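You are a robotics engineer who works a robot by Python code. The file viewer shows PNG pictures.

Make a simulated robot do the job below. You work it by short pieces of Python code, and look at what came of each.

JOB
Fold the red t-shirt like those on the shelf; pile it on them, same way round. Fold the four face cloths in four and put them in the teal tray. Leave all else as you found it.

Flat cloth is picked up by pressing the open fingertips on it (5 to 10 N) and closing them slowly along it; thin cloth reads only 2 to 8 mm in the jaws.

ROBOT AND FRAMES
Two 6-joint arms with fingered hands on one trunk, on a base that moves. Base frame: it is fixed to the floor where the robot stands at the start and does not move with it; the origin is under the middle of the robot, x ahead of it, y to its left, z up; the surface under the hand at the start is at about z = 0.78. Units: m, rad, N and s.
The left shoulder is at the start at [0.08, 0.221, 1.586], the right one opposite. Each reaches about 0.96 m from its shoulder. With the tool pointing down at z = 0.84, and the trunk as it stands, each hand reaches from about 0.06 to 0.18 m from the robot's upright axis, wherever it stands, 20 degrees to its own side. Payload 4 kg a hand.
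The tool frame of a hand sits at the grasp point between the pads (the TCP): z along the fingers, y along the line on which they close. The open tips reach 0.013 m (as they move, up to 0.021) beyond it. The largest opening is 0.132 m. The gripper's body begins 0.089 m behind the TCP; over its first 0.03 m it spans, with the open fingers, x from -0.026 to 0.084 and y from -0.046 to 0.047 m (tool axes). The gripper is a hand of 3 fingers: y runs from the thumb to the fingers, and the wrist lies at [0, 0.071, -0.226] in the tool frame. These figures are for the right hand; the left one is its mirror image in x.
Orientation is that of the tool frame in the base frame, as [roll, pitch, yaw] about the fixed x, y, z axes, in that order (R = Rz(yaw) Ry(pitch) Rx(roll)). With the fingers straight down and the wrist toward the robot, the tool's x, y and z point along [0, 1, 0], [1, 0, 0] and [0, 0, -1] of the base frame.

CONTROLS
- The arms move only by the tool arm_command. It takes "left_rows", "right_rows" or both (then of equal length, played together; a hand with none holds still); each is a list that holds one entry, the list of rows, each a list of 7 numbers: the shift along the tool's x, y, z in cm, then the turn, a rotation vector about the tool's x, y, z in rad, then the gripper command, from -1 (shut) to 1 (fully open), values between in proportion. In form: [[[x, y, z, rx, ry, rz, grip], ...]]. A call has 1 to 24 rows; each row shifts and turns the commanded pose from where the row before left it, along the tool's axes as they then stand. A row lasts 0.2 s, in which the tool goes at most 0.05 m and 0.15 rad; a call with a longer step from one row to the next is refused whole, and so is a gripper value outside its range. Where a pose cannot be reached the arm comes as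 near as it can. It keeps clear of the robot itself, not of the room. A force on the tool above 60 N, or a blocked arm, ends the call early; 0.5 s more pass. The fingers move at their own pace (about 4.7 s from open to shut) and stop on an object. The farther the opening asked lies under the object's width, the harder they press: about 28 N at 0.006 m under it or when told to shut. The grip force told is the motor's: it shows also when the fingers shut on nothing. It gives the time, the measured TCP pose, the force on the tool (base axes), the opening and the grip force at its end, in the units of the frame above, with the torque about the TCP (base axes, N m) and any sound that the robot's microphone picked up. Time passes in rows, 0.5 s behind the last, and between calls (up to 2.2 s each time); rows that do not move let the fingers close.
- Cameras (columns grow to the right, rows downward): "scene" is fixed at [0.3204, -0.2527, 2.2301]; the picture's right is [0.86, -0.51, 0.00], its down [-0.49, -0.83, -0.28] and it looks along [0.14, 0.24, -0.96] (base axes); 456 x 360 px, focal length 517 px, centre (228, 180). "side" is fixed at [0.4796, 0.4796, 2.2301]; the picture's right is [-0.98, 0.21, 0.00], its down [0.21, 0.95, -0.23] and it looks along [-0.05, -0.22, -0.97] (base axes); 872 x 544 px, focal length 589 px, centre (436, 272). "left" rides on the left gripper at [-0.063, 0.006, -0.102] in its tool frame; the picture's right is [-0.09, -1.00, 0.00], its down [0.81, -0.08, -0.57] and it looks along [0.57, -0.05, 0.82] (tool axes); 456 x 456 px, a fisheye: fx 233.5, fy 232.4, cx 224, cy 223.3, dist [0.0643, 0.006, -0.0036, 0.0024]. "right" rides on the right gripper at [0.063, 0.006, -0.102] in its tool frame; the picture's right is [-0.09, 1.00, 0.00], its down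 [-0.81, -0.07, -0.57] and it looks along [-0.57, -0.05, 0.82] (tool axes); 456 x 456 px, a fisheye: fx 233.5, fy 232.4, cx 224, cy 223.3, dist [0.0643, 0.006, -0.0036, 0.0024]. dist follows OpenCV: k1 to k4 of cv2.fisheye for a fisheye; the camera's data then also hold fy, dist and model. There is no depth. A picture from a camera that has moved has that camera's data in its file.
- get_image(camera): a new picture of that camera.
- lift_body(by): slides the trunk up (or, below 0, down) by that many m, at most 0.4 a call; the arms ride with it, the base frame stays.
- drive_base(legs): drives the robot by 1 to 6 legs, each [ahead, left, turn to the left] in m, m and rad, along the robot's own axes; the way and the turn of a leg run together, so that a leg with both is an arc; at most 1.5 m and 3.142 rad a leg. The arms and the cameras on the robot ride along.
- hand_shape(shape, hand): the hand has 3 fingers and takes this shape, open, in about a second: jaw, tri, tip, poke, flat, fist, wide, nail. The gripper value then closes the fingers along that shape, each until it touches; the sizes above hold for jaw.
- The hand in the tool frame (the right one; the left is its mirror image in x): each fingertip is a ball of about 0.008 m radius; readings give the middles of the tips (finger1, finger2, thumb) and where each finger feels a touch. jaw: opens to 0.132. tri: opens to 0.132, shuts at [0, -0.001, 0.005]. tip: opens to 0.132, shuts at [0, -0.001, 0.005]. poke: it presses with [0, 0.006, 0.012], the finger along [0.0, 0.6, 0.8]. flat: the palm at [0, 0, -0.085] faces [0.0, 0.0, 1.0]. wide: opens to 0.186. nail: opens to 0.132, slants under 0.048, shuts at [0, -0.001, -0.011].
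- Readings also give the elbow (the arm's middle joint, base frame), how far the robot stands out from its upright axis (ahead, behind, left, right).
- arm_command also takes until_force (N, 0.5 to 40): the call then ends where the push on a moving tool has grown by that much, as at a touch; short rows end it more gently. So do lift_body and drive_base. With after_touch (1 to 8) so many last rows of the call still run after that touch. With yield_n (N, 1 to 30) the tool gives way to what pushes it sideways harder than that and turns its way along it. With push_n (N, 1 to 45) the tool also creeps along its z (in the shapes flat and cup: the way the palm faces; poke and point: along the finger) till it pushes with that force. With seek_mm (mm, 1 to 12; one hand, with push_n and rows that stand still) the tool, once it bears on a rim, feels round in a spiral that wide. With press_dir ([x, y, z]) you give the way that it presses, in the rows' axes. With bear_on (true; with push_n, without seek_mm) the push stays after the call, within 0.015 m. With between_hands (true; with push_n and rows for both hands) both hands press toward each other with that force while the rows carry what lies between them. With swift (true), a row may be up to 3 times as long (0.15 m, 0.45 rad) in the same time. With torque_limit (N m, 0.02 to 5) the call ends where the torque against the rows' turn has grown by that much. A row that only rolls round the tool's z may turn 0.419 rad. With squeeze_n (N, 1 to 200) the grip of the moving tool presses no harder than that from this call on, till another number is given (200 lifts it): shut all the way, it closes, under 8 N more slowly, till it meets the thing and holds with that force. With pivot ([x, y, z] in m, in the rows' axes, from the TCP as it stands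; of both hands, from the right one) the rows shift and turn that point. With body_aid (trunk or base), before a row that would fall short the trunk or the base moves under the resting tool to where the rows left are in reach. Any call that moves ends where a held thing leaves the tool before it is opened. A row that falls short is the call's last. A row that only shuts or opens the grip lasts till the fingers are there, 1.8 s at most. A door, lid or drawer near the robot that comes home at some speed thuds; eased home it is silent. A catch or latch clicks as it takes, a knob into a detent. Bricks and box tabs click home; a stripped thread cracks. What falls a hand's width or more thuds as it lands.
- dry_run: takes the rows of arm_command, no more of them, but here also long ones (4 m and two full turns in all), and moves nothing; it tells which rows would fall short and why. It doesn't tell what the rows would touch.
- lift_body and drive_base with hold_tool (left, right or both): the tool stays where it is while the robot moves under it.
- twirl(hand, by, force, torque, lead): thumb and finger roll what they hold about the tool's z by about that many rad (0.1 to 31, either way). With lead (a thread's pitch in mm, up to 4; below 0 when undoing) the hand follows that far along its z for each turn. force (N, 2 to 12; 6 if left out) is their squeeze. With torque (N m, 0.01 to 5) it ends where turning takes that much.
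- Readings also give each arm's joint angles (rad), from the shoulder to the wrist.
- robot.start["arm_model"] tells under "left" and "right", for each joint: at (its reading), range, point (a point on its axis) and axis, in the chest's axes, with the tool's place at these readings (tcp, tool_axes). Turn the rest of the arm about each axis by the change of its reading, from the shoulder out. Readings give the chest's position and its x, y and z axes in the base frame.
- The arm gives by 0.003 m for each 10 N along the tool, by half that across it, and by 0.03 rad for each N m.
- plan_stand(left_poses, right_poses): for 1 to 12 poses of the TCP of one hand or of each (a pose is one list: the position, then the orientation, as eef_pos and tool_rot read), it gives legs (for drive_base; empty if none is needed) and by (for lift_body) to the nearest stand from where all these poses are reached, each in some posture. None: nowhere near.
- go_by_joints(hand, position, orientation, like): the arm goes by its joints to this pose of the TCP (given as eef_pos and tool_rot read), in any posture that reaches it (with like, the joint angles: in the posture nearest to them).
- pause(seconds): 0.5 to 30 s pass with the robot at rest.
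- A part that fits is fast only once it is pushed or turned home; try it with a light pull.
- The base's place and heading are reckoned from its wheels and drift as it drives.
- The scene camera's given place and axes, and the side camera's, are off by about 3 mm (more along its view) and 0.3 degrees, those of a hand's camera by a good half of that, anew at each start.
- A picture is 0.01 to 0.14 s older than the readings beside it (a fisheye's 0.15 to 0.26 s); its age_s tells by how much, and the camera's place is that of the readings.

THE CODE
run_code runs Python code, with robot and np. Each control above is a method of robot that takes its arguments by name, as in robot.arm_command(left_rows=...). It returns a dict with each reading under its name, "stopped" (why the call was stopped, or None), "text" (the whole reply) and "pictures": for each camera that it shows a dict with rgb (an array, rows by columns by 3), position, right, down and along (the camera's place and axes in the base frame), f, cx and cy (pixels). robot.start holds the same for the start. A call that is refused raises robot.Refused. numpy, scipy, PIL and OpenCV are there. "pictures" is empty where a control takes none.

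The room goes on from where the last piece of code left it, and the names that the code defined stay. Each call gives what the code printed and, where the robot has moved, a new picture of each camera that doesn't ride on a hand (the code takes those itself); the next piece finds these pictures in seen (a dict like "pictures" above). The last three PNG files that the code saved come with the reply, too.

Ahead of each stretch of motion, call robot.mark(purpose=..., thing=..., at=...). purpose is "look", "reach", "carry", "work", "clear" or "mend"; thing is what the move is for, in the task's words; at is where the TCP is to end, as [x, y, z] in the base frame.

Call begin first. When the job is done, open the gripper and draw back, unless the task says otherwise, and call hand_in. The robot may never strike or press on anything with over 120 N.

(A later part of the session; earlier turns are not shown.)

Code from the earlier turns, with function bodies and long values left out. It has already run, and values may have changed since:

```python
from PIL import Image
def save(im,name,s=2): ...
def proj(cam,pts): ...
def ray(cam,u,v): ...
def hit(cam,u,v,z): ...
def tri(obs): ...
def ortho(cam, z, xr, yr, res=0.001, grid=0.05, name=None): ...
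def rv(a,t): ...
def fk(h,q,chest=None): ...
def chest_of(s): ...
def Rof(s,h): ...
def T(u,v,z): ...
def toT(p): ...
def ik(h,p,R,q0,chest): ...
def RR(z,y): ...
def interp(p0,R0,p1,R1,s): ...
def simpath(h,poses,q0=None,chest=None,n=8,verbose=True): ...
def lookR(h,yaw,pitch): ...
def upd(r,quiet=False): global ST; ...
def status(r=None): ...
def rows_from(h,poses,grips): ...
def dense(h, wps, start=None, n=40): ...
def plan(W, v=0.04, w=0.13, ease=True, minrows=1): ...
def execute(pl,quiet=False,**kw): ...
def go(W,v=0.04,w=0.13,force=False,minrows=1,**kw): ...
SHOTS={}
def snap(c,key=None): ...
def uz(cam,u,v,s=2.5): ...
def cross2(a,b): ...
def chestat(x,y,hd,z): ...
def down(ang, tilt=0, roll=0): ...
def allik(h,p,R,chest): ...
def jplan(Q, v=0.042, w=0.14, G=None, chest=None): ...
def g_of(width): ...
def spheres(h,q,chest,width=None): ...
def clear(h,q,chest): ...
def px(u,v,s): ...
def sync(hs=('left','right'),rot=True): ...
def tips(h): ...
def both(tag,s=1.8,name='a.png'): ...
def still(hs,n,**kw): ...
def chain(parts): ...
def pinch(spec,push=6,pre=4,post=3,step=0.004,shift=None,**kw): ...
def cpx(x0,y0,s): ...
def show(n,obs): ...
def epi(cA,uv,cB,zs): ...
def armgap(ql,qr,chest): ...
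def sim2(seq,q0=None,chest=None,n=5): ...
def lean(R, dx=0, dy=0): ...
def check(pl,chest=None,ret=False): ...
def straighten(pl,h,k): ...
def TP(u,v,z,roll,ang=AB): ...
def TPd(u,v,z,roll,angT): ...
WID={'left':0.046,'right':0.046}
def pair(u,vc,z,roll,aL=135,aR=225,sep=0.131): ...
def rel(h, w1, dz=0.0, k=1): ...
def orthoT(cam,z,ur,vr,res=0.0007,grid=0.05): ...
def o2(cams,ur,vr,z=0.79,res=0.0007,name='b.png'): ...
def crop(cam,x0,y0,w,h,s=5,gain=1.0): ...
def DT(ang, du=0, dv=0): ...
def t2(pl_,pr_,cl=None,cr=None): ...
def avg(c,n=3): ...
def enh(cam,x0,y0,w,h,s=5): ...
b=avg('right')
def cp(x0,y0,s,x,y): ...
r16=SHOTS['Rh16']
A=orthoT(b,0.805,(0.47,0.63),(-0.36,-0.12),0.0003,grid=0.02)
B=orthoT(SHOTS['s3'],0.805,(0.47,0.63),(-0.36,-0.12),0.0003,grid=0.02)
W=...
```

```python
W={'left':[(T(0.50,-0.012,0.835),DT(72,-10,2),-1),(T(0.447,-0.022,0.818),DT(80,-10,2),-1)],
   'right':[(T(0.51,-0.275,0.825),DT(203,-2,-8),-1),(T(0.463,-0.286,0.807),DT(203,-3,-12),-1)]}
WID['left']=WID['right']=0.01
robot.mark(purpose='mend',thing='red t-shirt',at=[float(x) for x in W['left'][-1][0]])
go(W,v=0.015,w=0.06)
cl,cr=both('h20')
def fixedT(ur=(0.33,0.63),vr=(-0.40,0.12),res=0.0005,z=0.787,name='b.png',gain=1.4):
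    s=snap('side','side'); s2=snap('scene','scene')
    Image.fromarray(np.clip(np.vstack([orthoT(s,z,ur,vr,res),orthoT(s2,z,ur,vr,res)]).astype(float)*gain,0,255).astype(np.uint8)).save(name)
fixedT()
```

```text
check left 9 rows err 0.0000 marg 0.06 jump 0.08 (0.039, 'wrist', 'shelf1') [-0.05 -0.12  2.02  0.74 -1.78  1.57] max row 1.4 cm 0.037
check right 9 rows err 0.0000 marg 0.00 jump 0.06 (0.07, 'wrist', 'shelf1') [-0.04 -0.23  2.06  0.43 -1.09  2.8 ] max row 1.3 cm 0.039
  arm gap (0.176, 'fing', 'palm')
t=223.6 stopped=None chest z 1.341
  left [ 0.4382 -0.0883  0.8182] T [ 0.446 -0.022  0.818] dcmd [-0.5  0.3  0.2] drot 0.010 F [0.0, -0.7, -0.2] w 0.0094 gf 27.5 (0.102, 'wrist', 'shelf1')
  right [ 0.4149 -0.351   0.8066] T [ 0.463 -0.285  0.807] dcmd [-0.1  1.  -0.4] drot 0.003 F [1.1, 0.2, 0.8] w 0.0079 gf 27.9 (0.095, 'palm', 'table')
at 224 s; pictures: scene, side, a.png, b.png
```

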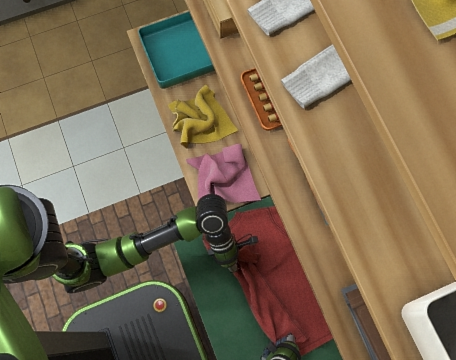

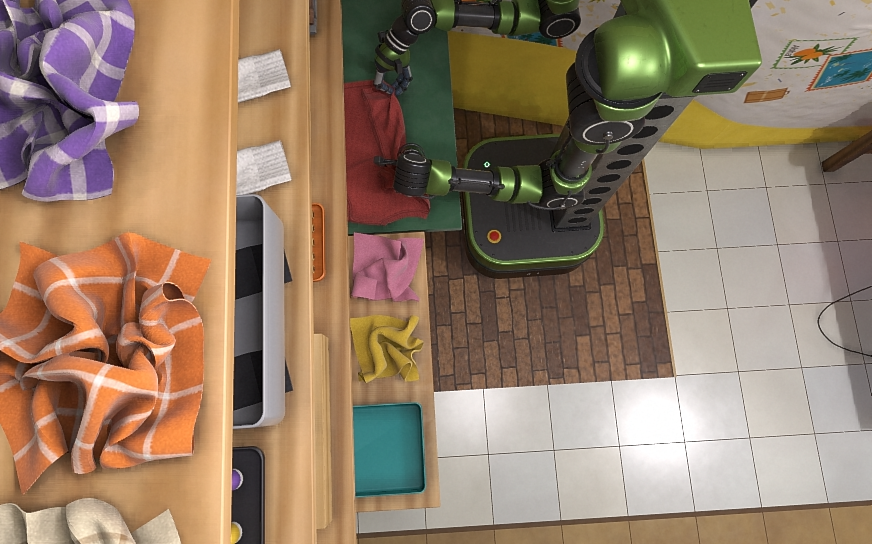

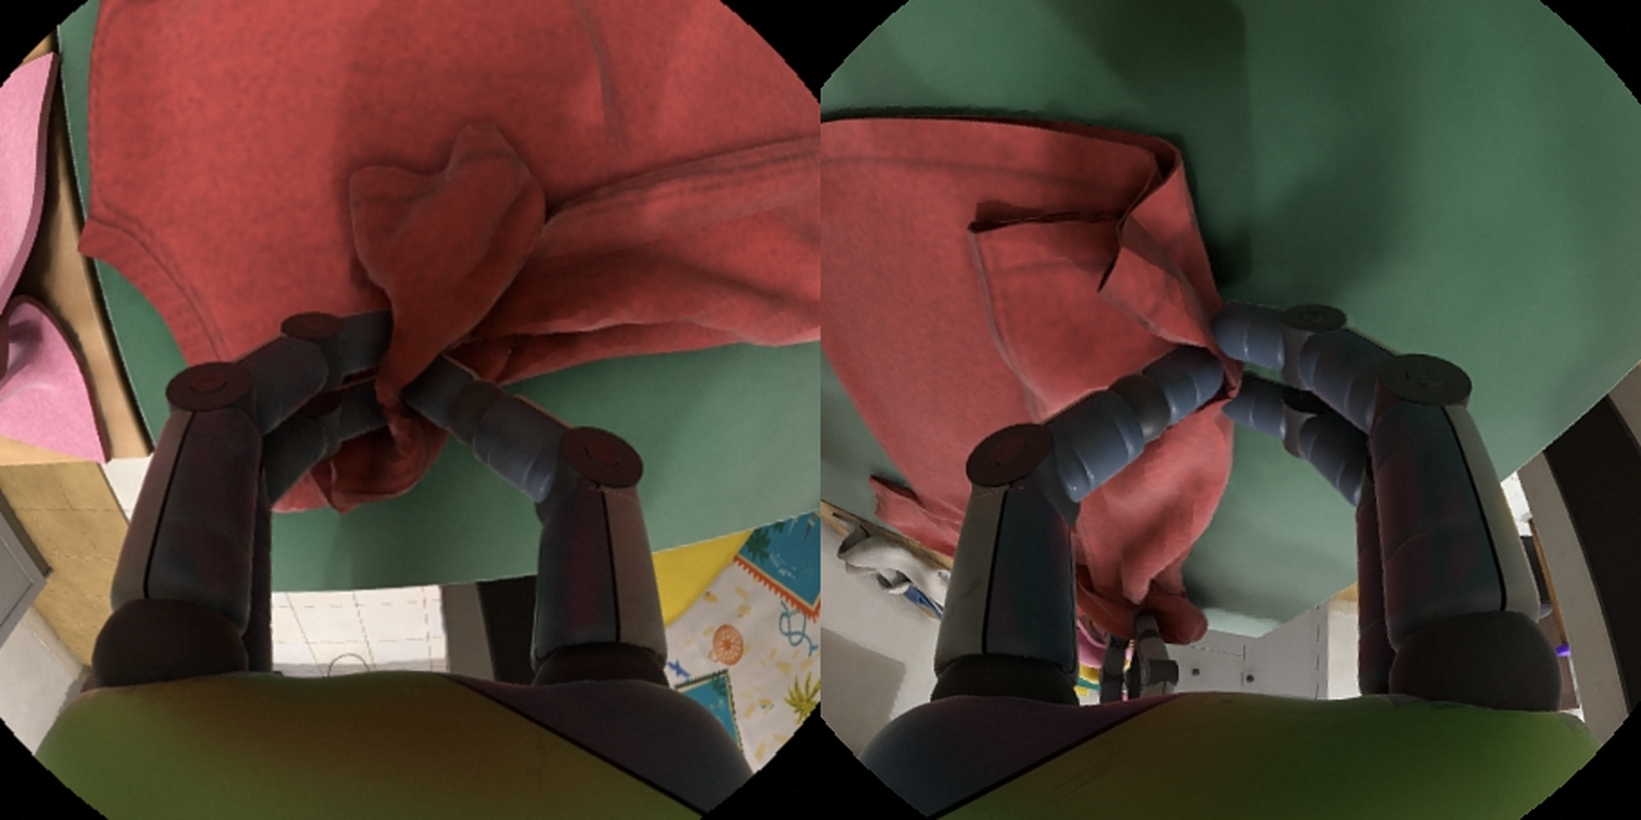

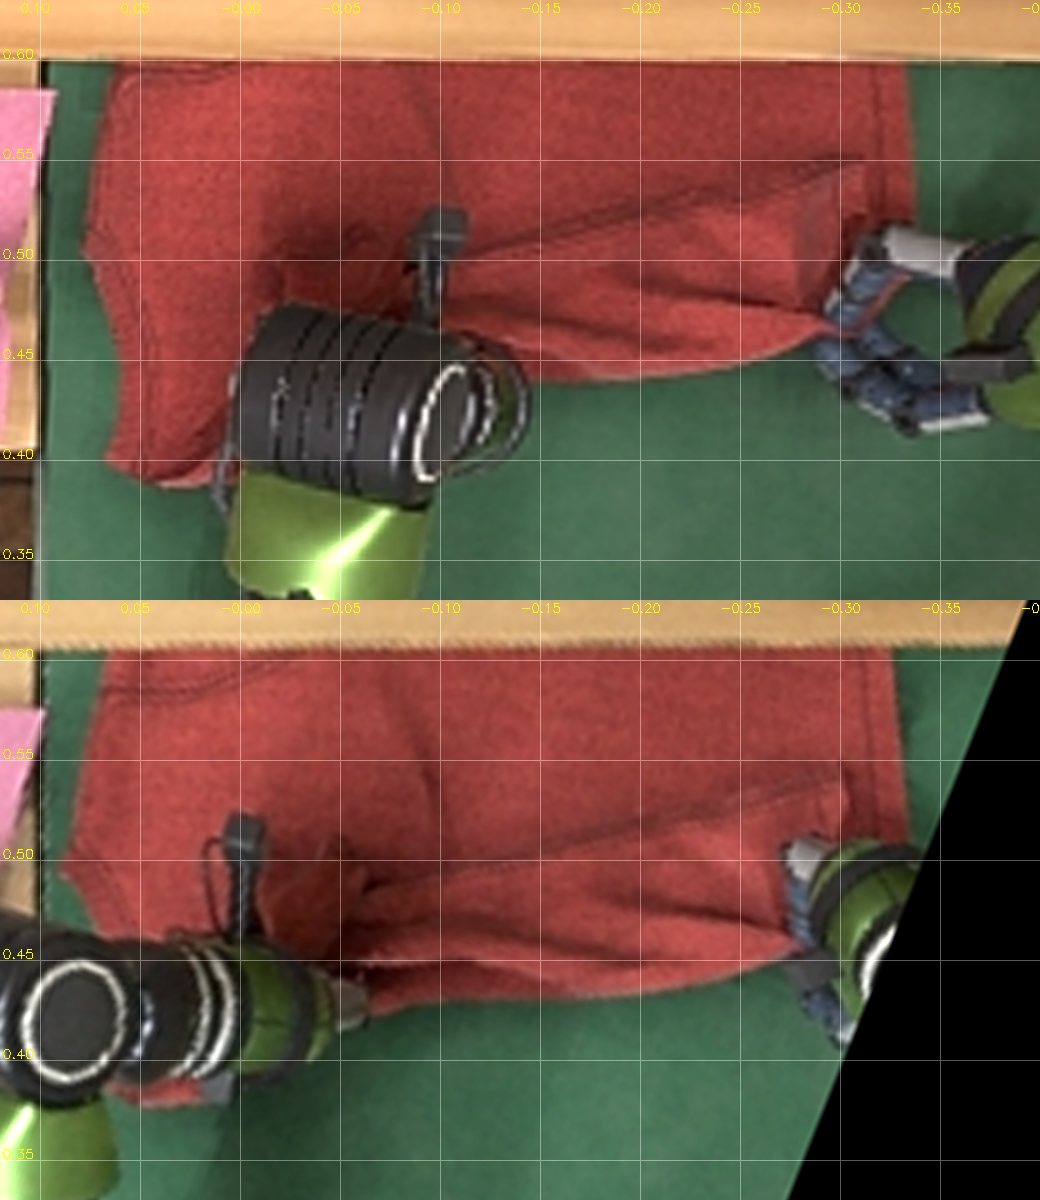

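```python
W0={'left':[(T(0.434,-0.040,0.808),DT(84,-8,0),-1)],'right':[(T(0.452,-0.310,0.805),DT(202,-3,-10),-1)]}
RL=DT(84,-8,0); RR_=DT(202,-3,-10)
W1={'left':[(T(0.434,-0.040,0.806),RL,g_of(0.04))],'right':[(T(0.452,-0.310,0.805)+RR_[:,1]*0.012,RR_,g_of(0.033))]}
W2={'left':[(T(0.434,-0.040,0.83),RL,g_of(0.04))],'right':[(T(0.418,-0.318,0.805),RR_,g_of(0.033))]}
W3={'left':[(T(0.46,-0.03,0.87),DT(86,-16,3),g_of(0.045)),(T(0.53,-0.01,0.895),DT(88,-30,8),g_of(0.045))],
    'right':[(T(0.425,-0.32,0.85),DT(206,-6,-12),g_of(0.048)),(T(0.55,-0.30,0.89),DT(212,-22,-16),g_of(0.048))]}
WID['left']=WID['right']=0.045
pl=chain([(W0,dict(v=0.012)),(W1,dict(minrows=7)),(W2,dict(v=0.01)),(W3,dict(v=0.03))])
if check(pl):
    execute(pl); cl,cr=both('h21'); o2([cl,cr],(0.35,0.75),(-0.40,0.12),z=0.788,res=0.00065,name='c.png'); fixedT()
```

```text
check left 23 rows err 0.0000 marg 0.24 jump 0.05 (0.076, 'wrist', 'shelf1') [ 0.06 -0.07  2.09  0.87 -1.6   1.45] max row 2.6 cm 0.081
check right 23 rows err 0.0000 marg 0.21 jump 0.05 (0.089, 'wrist', 'shelf1') [ 0.08 -0.12  2.08  0.75 -1.04  2.4 ] max row 2.6 cm 0.064
  arm gap (0.182, 'fing', 'fing')
t=230.0 stopped=None chest z 1.341
  left [ 0.5234 -0.0893  0.8946] T [ 0.531 -0.01   0.895] dcmd [ 0.9 -0.2 -0.4] drot 0.007 F [-0.9, -2.1, -1.9] w 0.0436 gf 0.0 (0.075, 'wrist', 'shelf1')
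  right [ 0.4999 -0.3777  0.8897] T [ 0.551 -0.299  0.89 ] dcmd [ 0.9  1.2 -0.3] drot 0.003 F [1.5, 0.8, 0.2] w 0.0461 gf 0.0 (0.089, 'wrist', 'shelf1')
at 230 s; pictures: scene, side, a.png, c.png, b.png
```

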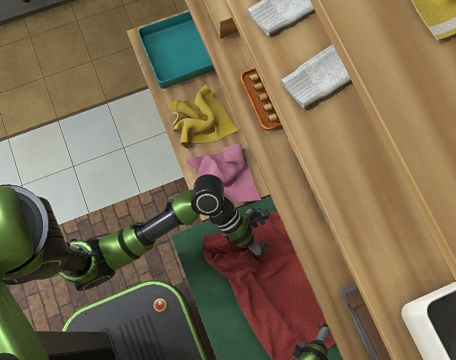

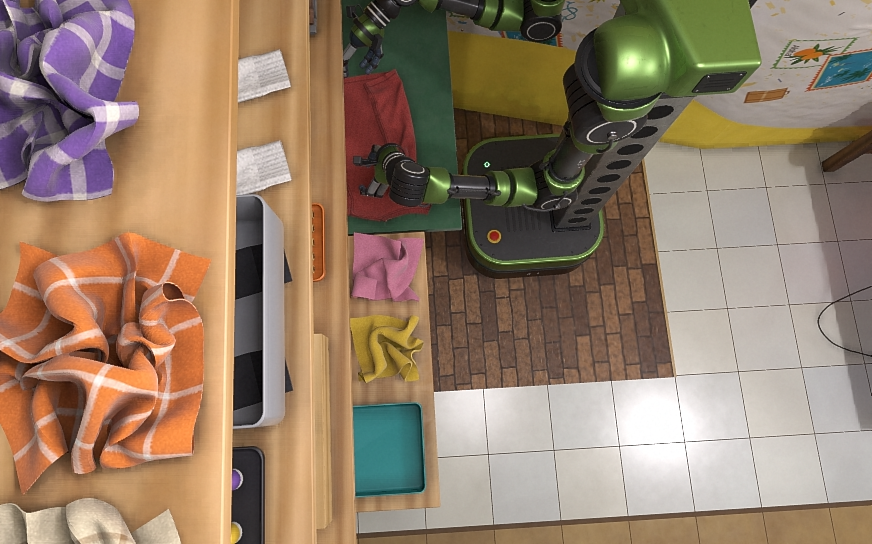

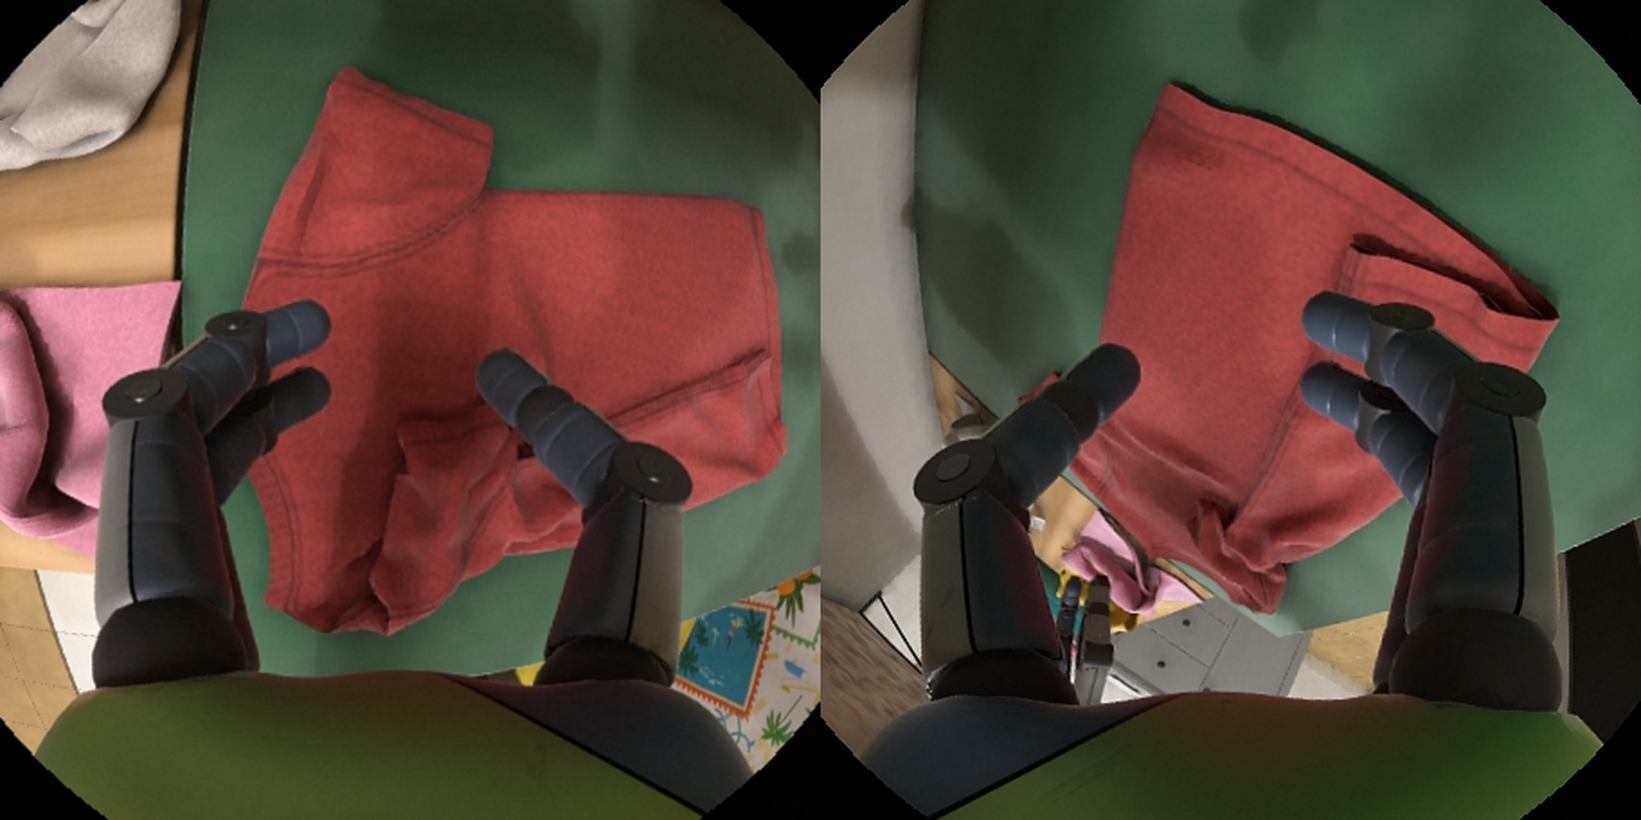

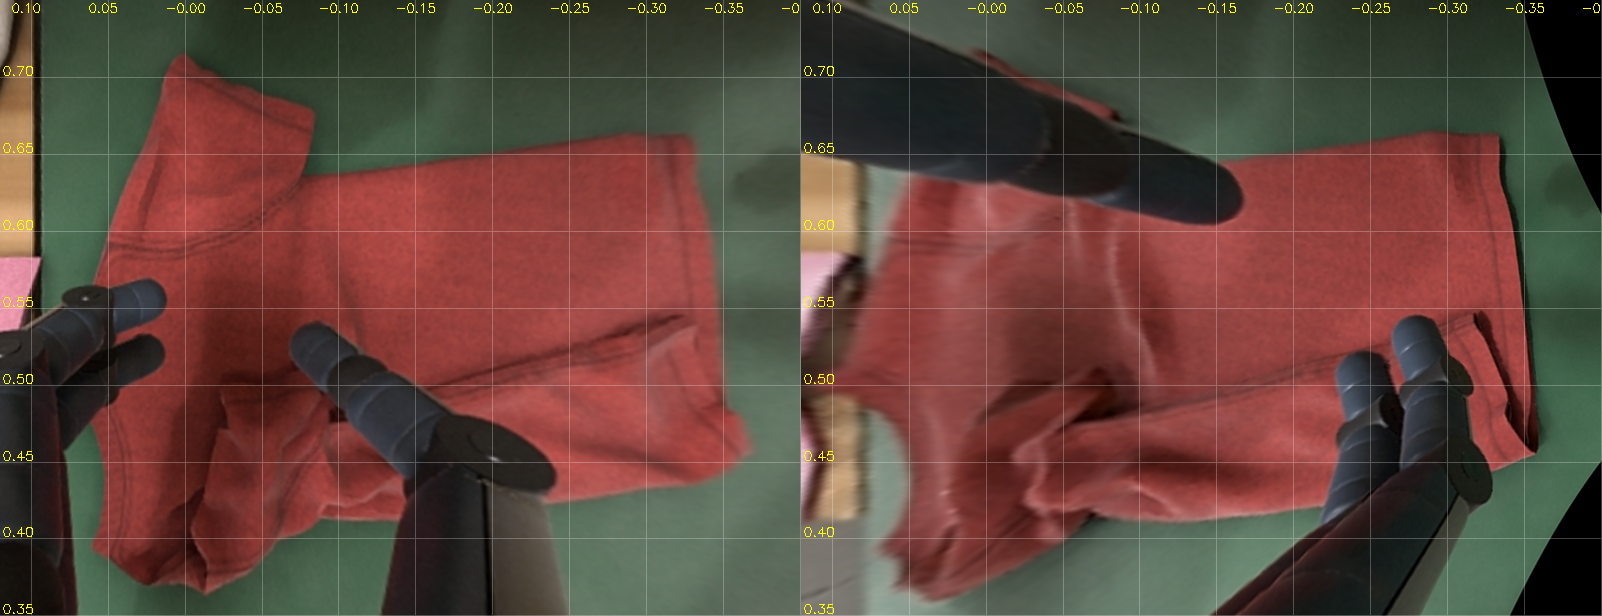

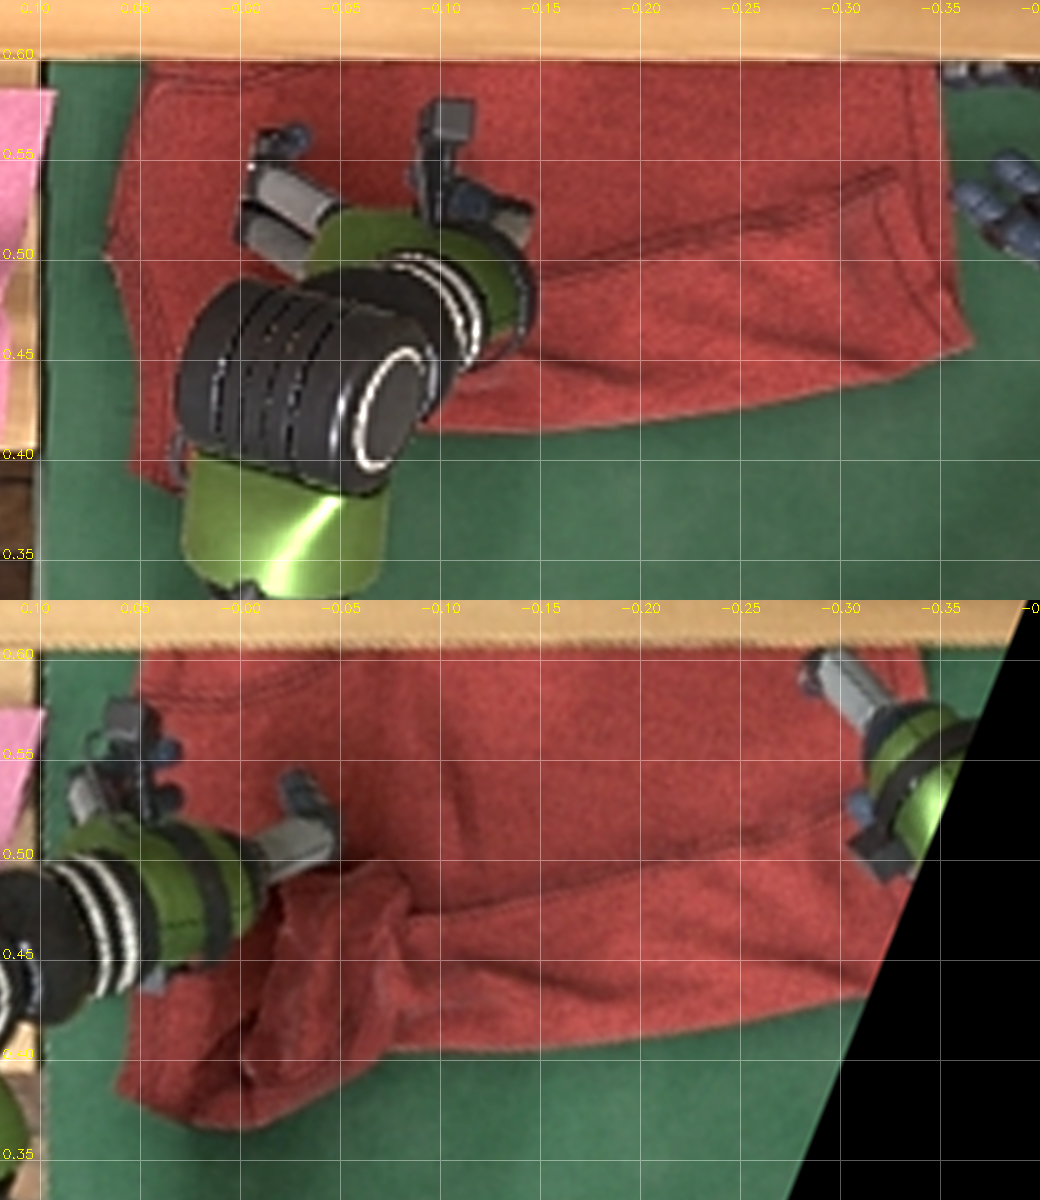

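```python
W={'left':[(T(0.62,-0.002,0.862),DT(80,-26,6),g_of(0.04)),(T(0.675,0.002,0.832),DT(74,-12,6),g_of(0.04)),(T(0.680,0.002,0.805),DT(73,-4,6),g_of(0.04))],
   'right':[(T(0.60,-0.30,0.862),DT(205,-12,-8),g_of(0.04)),(T(0.645,-0.302,0.828),DT(199,0,-1),g_of(0.038)),(T(0.650,-0.302,0.802),DT(198,2,0),g_of(0.038))]}
WID['left']=WID['right']=0.04
robot.mark(purpose='reach',thing='red t-shirt',at=[float(x) for x in W['left'][-1][0]])
go(W,v=0.025,w=0.1)
for h in ['left','right']: print(h,np.round([toT(p) for p in tips(h)],3))
cl,cr=both('h22')
```

```text
check left 9 rows err 0.0000 marg 0.26 jump 0.21 (0.02, 'wrist', 'shelf1') [ 0.03  0.64  0.92  0.77 -1.74  1.25] max row 2.5 cm 0.098
check right 9 rows err 0.0000 marg 0.09 jump 0.13 (0.022, 'wrist', 'shelf1') [-0.09  0.32  1.45  0.15 -1.12  2.92] max row 2.1 cm 0.099
  arm gap (0.208, 'fing', 'fing')
t=232.3 stopped=None chest z 1.341
  left [ 0.6735 -0.1001  0.8043] T [0.681 0.002 0.804] dcmd [ 0.8 -0.4 -0.7] drot 0.008 F [-0.5, -0.4, -0.3] w 0.0407 gf 0.0 (0.058, 'wrist', 'shelf1')
  right [ 0.5976 -0.3943  0.802 ] T [ 0.65  -0.301  0.802] dcmd [0.1 1.5 0. ] drot 0.005 F [0.2, -0.3, 0.9] w 0.0382 gf 0.2 (0.05, 'wrist', 'shelf1')
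left [[ 0.701  0.024  0.797]
 [ 0.679  0.033  0.796]
 [ 0.672 -0.028  0.802]]
right [[ 0.628 -0.321  0.797]
 [ 0.62  -0.297  0.798]
 [ 0.677 -0.292  0.797]]
at 232 s; pictures: scene, side, a.png
```

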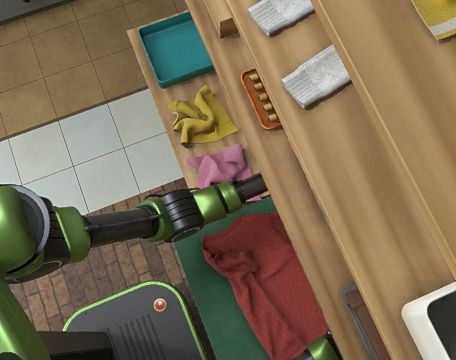

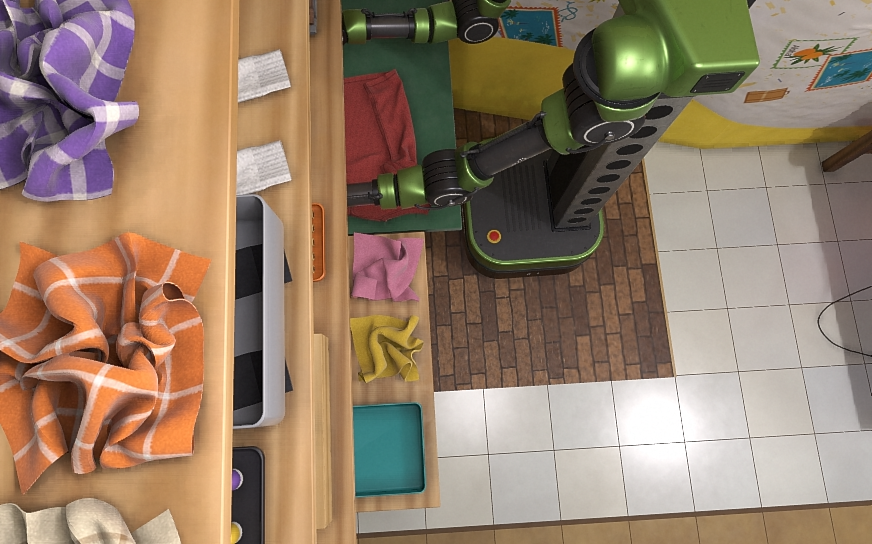

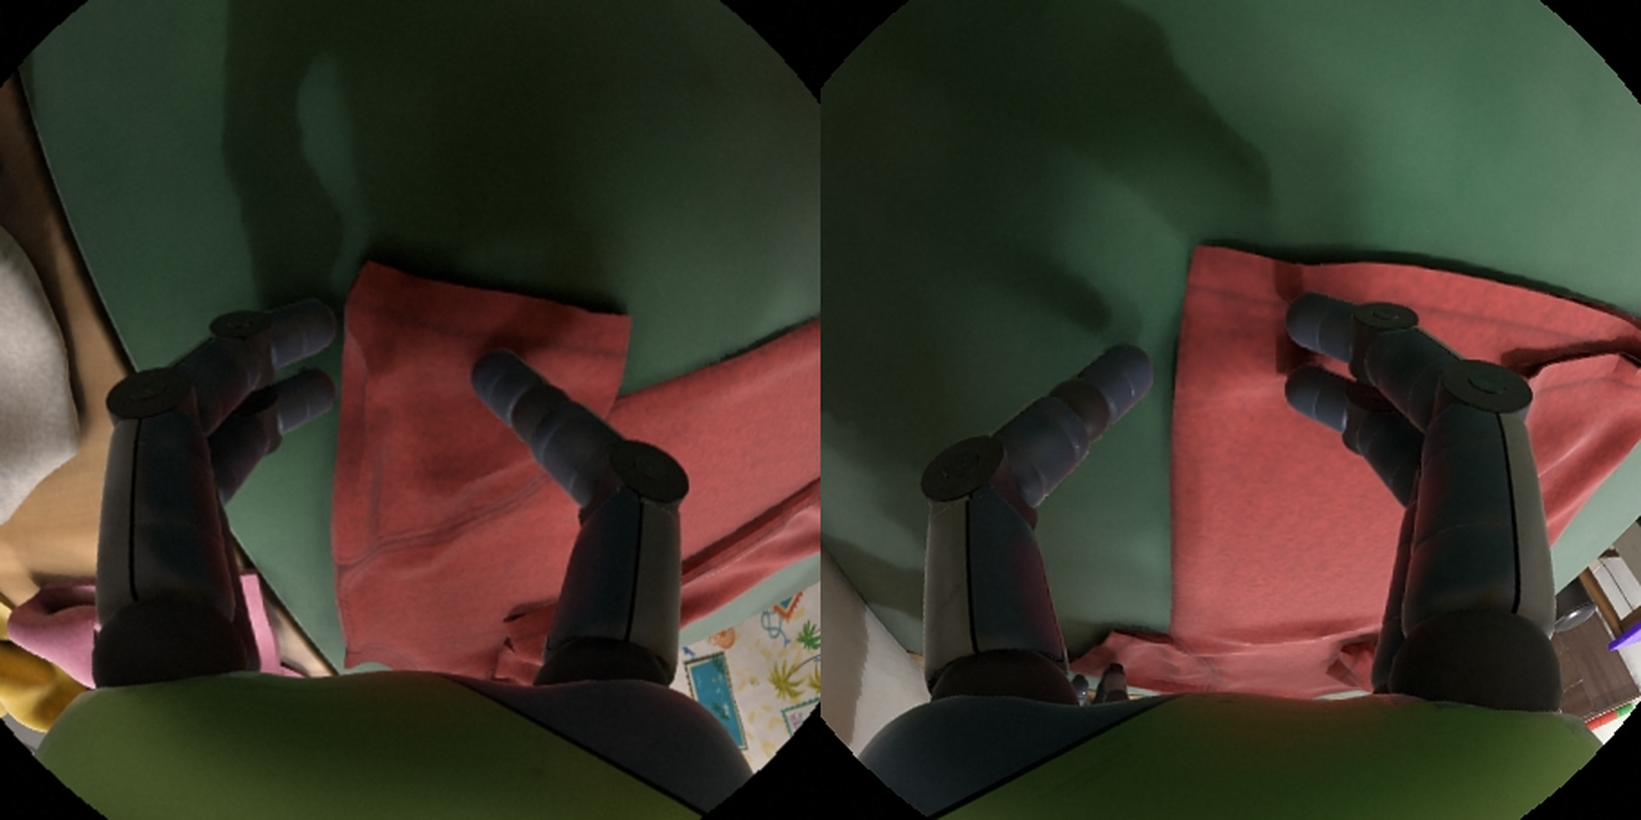

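```python
pinch({'left':-1,'right':0.5},push=8,pre=5)
cl,cr=both('h23')
```

```text
t=236.1 stopped=None chest z 1.341
  left [ 0.6681 -0.1169  0.7925] T [ 0.678 -0.016  0.792] dcmd [0. 0. 0.] drot 0.006 F [1.2, 2.8, 7.1] w 0.0101 gf 27.9 (0.069, 'wrist', 'shelf1')
  right [ 0.5913 -0.3953  0.7921] T [ 0.644 -0.302  0.792] dcmd [0. 0. 0.] drot 0.004 F [3.3, 1.0, 7.3] w 0.0094 gf 28.0 (0.06, 'wrist', 'shelf1')
left [[-0.0124, 0.0076, 0.0028], [0.0121, 0.007, 0.0008], [0.0, -0.0058, -0.0007]]
right [[0.0115, 0.0065, 0.0015], [-0.0115, 0.0054, 0.002], [-0.0001, -0.005, -0.0001]]
at 236 s; pictures: scene, side, a.png
```

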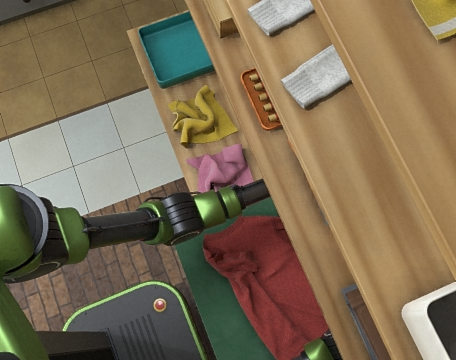

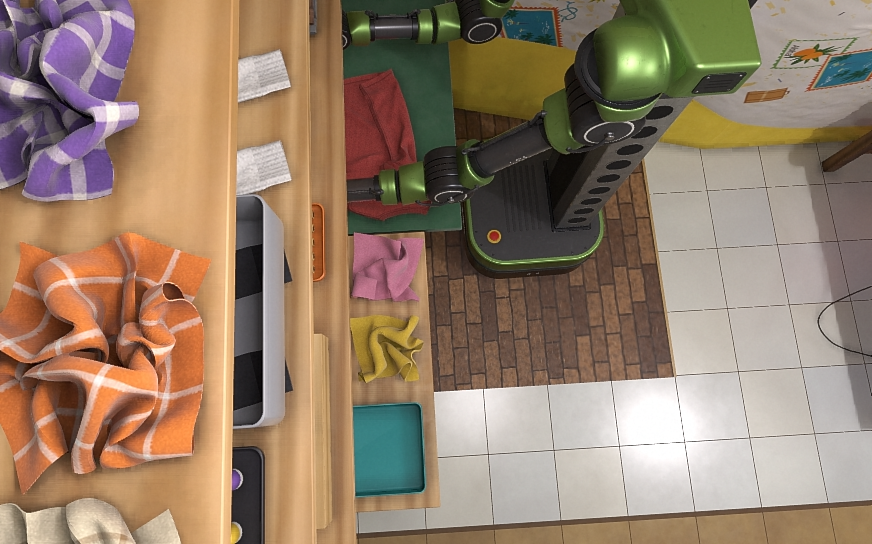

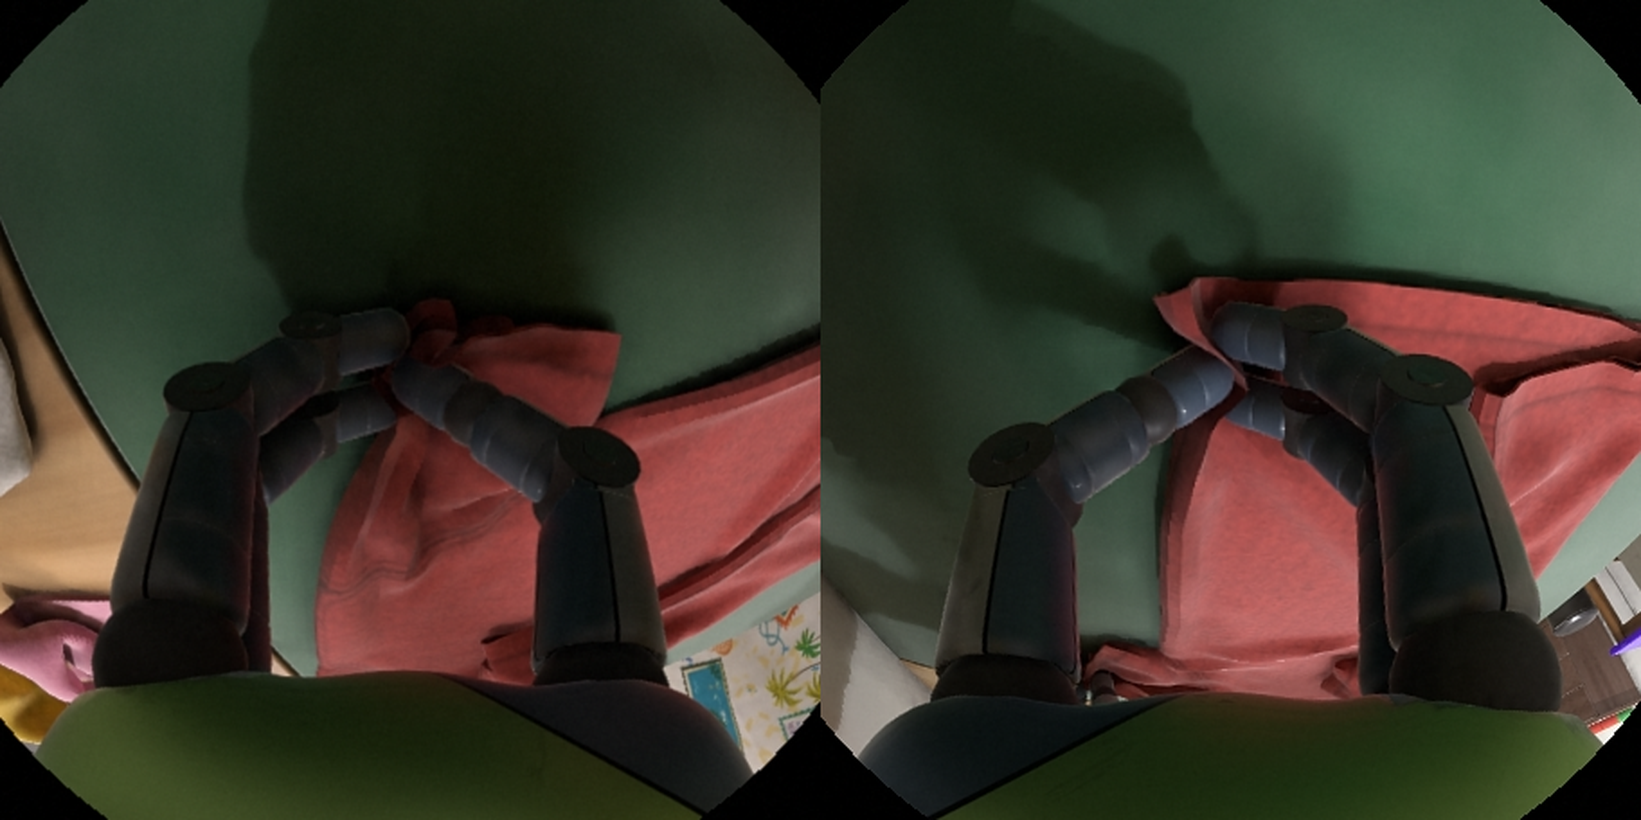

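```python
def SL(s,l,z): return T(0.472+0.994*s-0.11*l,-0.096+0.11*s+0.994*l,z)
W={'left':[(SL(0.19,0.06,0.845),DT(76,-16,6),-1),(SL(0.11,0.064,0.872),DT(84,-22,6),-1),(SL(0.045,0.067,0.855),DT(90,-18,4),-1),(SL(0.012,0.068,0.828),DT(92,-12,2),-1)],
   'right':[(SL(0.142,-0.224,0.812),DT(198,0,-1),-1),(SL(0.12,-0.224,0.828),DT(199,-1,-3),-1),(SL(0.095,-0.224,0.824),DT(200,0,-5),-1),(SL(0.08,-0.224,0.813),DT(200,0,-6),-1)]}
WID['left']=WID['right']=0.01
robot.mark(purpose='work',thing='red t-shirt',at=[float(x) for x in W['left'][-1][0]])
go(W,v=0.02,w=0.08)
cl,cr=both('h24'); o2([cl,cr],(0.35,0.75),(-0.40,0.12),z=0.79,res=0.00065,name='c.png'); fixedT()
```

```text
check left 14 rows err 0.0000 marg 0.28 jump 0.19 (0.012, 'wrist', 'shelf1') [-0.06 -0.09  2.01  0.72 -1.62  1.72] max row 1.9 cm 0.071
check right 14 rows err 0.0000 marg 0.09 jump 0.03 (0.03, 'wrist', 'shelf1') [-0.03  0.1   1.76  0.3  -1.18  2.86] max row 0.8 cm 0.013
  arm gap (0.201, 'fing', 'palm')
t=239.7 stopped=None chest z 1.341
  left [ 0.4652 -0.0989  0.8246] T [ 0.475 -0.028  0.825] dcmd [-1.8 -0.9 -3.4] drot 0.006 F [-0.4, -1.2, -0.6] w 0.0097 gf 28.3 (0.096, 'wrist', 'shelf1')
  right [ 0.521  -0.3932  0.8094] T [ 0.574 -0.311  0.809] dcmd [-2.3 -0.7 -3.6] drot 0.003 F [1.0, -0.5, 0.8] w 0.0083 gf 28.2 (0.056, 'wrist', 'shelf1')
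at 240 s; pictures: scene, side, a.png, c.png, b.png
```

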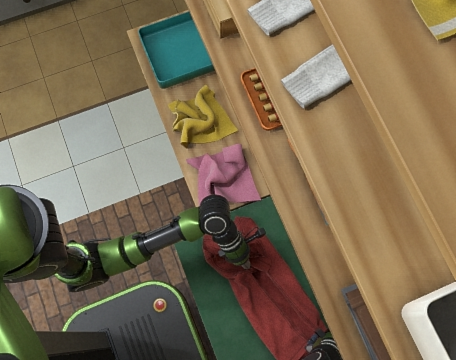

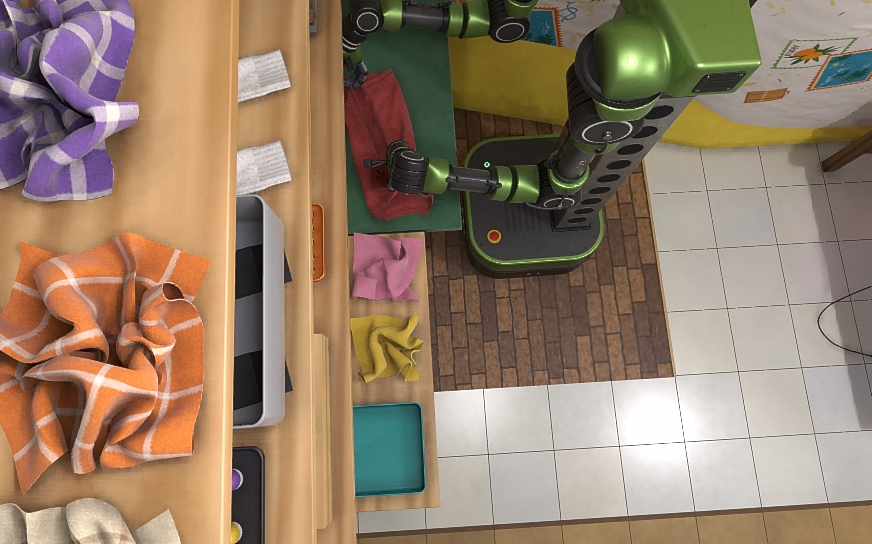

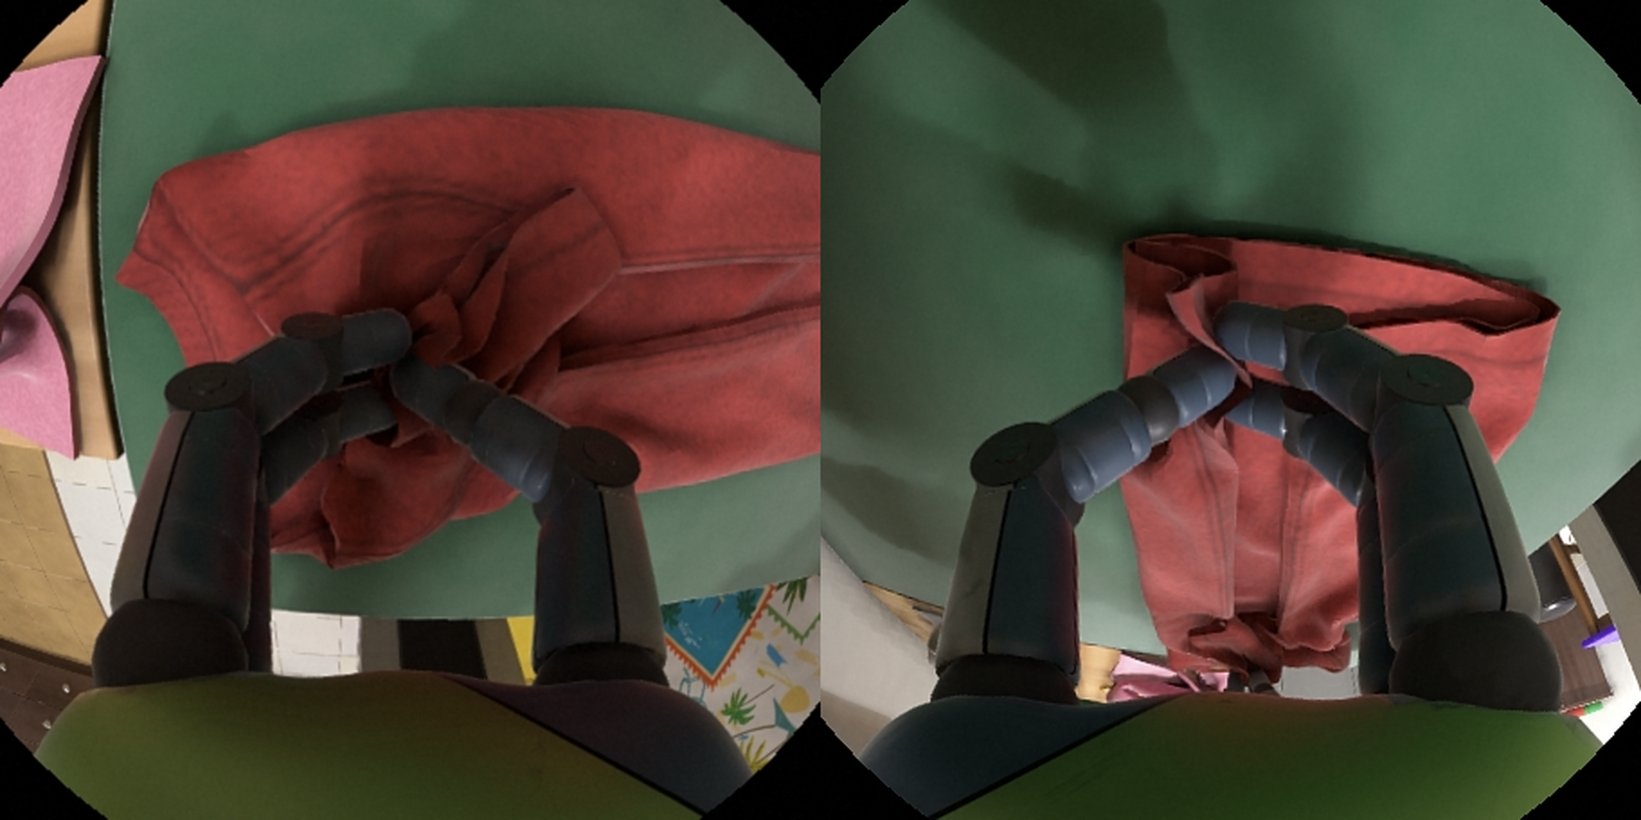

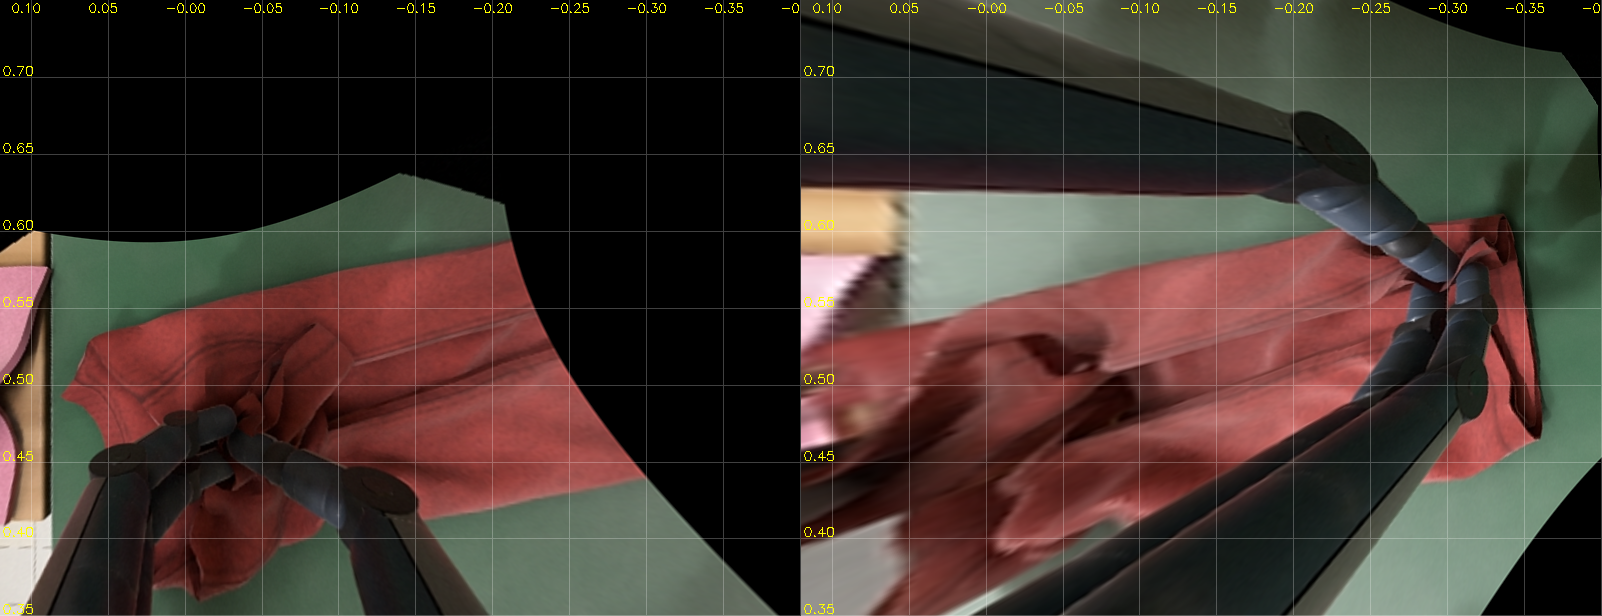

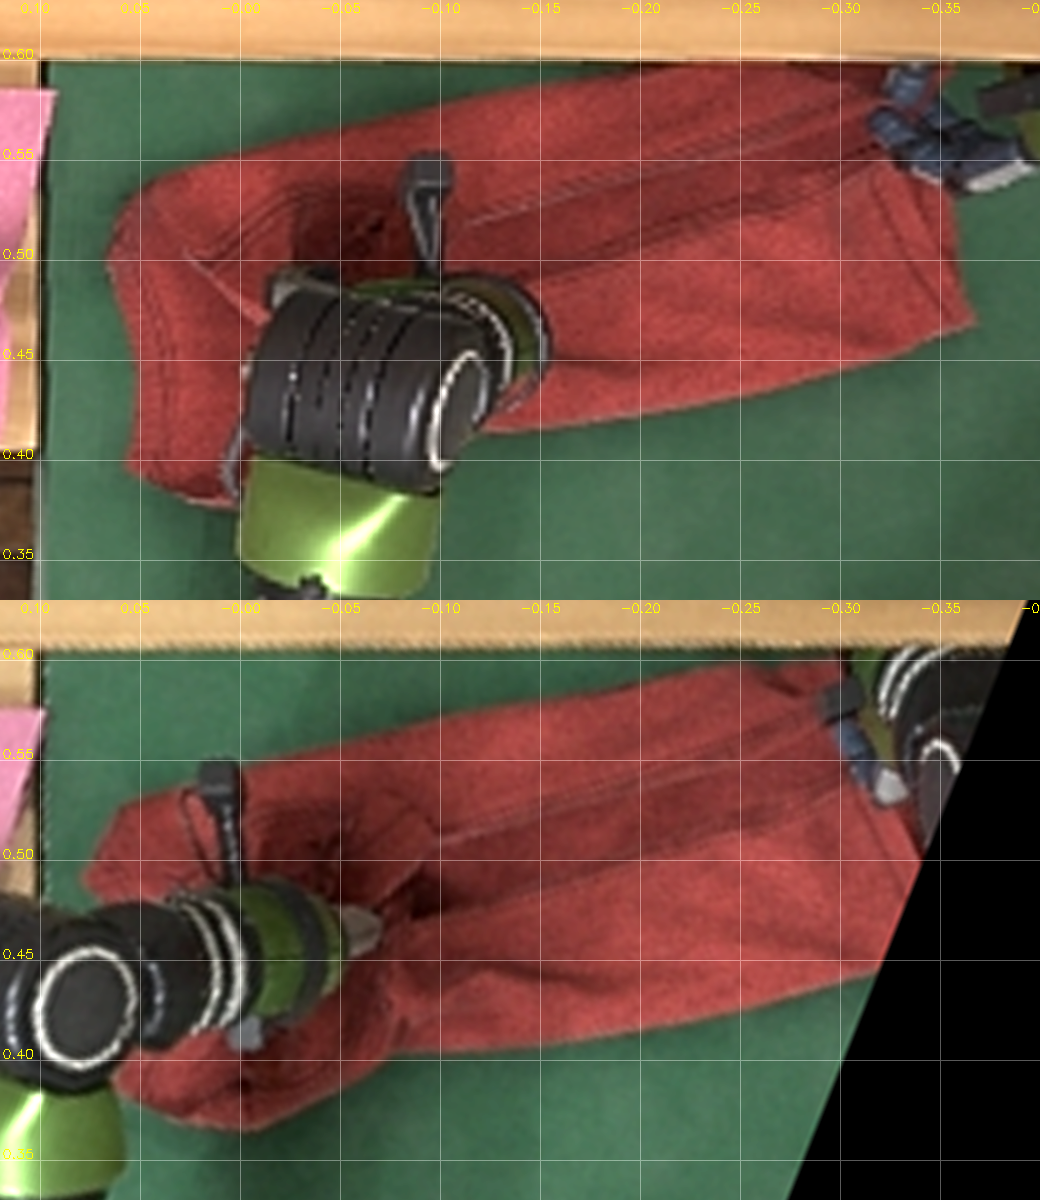

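```python
RL=DT(94,-38,2); RR_=DT(201,0,-6)
W0={'left':[(SL(0.012,0.068,0.828),RL,-1)],'right':[(SL(0.08,-0.224,0.812),RR_,-1)]}
W1={'left':[(SL(0.012,0.068,0.828),RL,g_of(0.04))],'right':[(SL(0.08,-0.224,0.812)+RR_[:,1]*0.011,RR_,g_of(0.03))]}
W2={'left':[(SL(-0.02,0.068,0.83),RL,g_of(0.04))],'right':[(SL(0.08,-0.224,0.812)+RR_[:,1]*0.036,RR_,g_of(0.03))]}
W3={'left':[(SL(-0.035,0.08,0.865),DT(98,-30,4),g_of(0.045)),(T(0.40,0.03,0.88),DT(108,-14,6),g_of(0.05))],
    'right':[(T(0.535,-0.31,0.86),DT(210,-8,-12),g_of(0.04)),(T(0.53,-0.14,0.90),DT(240,-20,-22),g_of(0.05))]}
WID['left']=WID['right']=0.045
pl=chain([(W0,dict(w=0.1)),(W1,dict(minrows=7)),(W2,dict(v=0.01)),(W3,dict(v=0.035))])
if check(pl):
    robot.mark(purpose='clear',thing='red t-shirt',at=[float(x) for x in W3['left'][-1][0]])
    execute(pl); cl,cr=both('h25'); o2([cl,cr],(0.32,0.68),(-0.40,0.12),z=0.79,res=0.00065,name='c.png'); fixedT()
```

```text
check left 26 rows err 0.0000 marg 0.23 jump 0.12 (0.095, 'palm', 'table') [ 0.21 -0.32  2.34  0.85 -1.66  1.81] max row 2.1 cm 0.091
check right 26 rows err 0.0000 marg 0.15 jump 0.12 (0.053, 'wrist', 'shelf1') [-0.26 -0.05  2.02  0.83 -1.07  2.2 ] max row 3.5 cm 0.128
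  arm gap (0.132, 'fing', 'fing')
t=246.6 stopped=None chest z 1.341
  left [ 0.3986 -0.03    0.8766] T [0.399 0.03  0.877] dcmd [-1.4  0.2 -3.4] drot 0.006 F [-0.5, -1.8, -1.1] w 0.0486 gf 0.0 (0.163, 'palm', 'table')
  right [ 0.5002 -0.2187  0.8955] T [ 0.527 -0.141  0.896] dcmd [-2.9 -1.  -4.5] drot 0.004 F [1.4, 0.7, 0.6] w 0.049 gf 0.0 (0.085, 'wrist', 'shelf1')
at 247 s; pictures: scene, side, a.png, c.png, b.png
```

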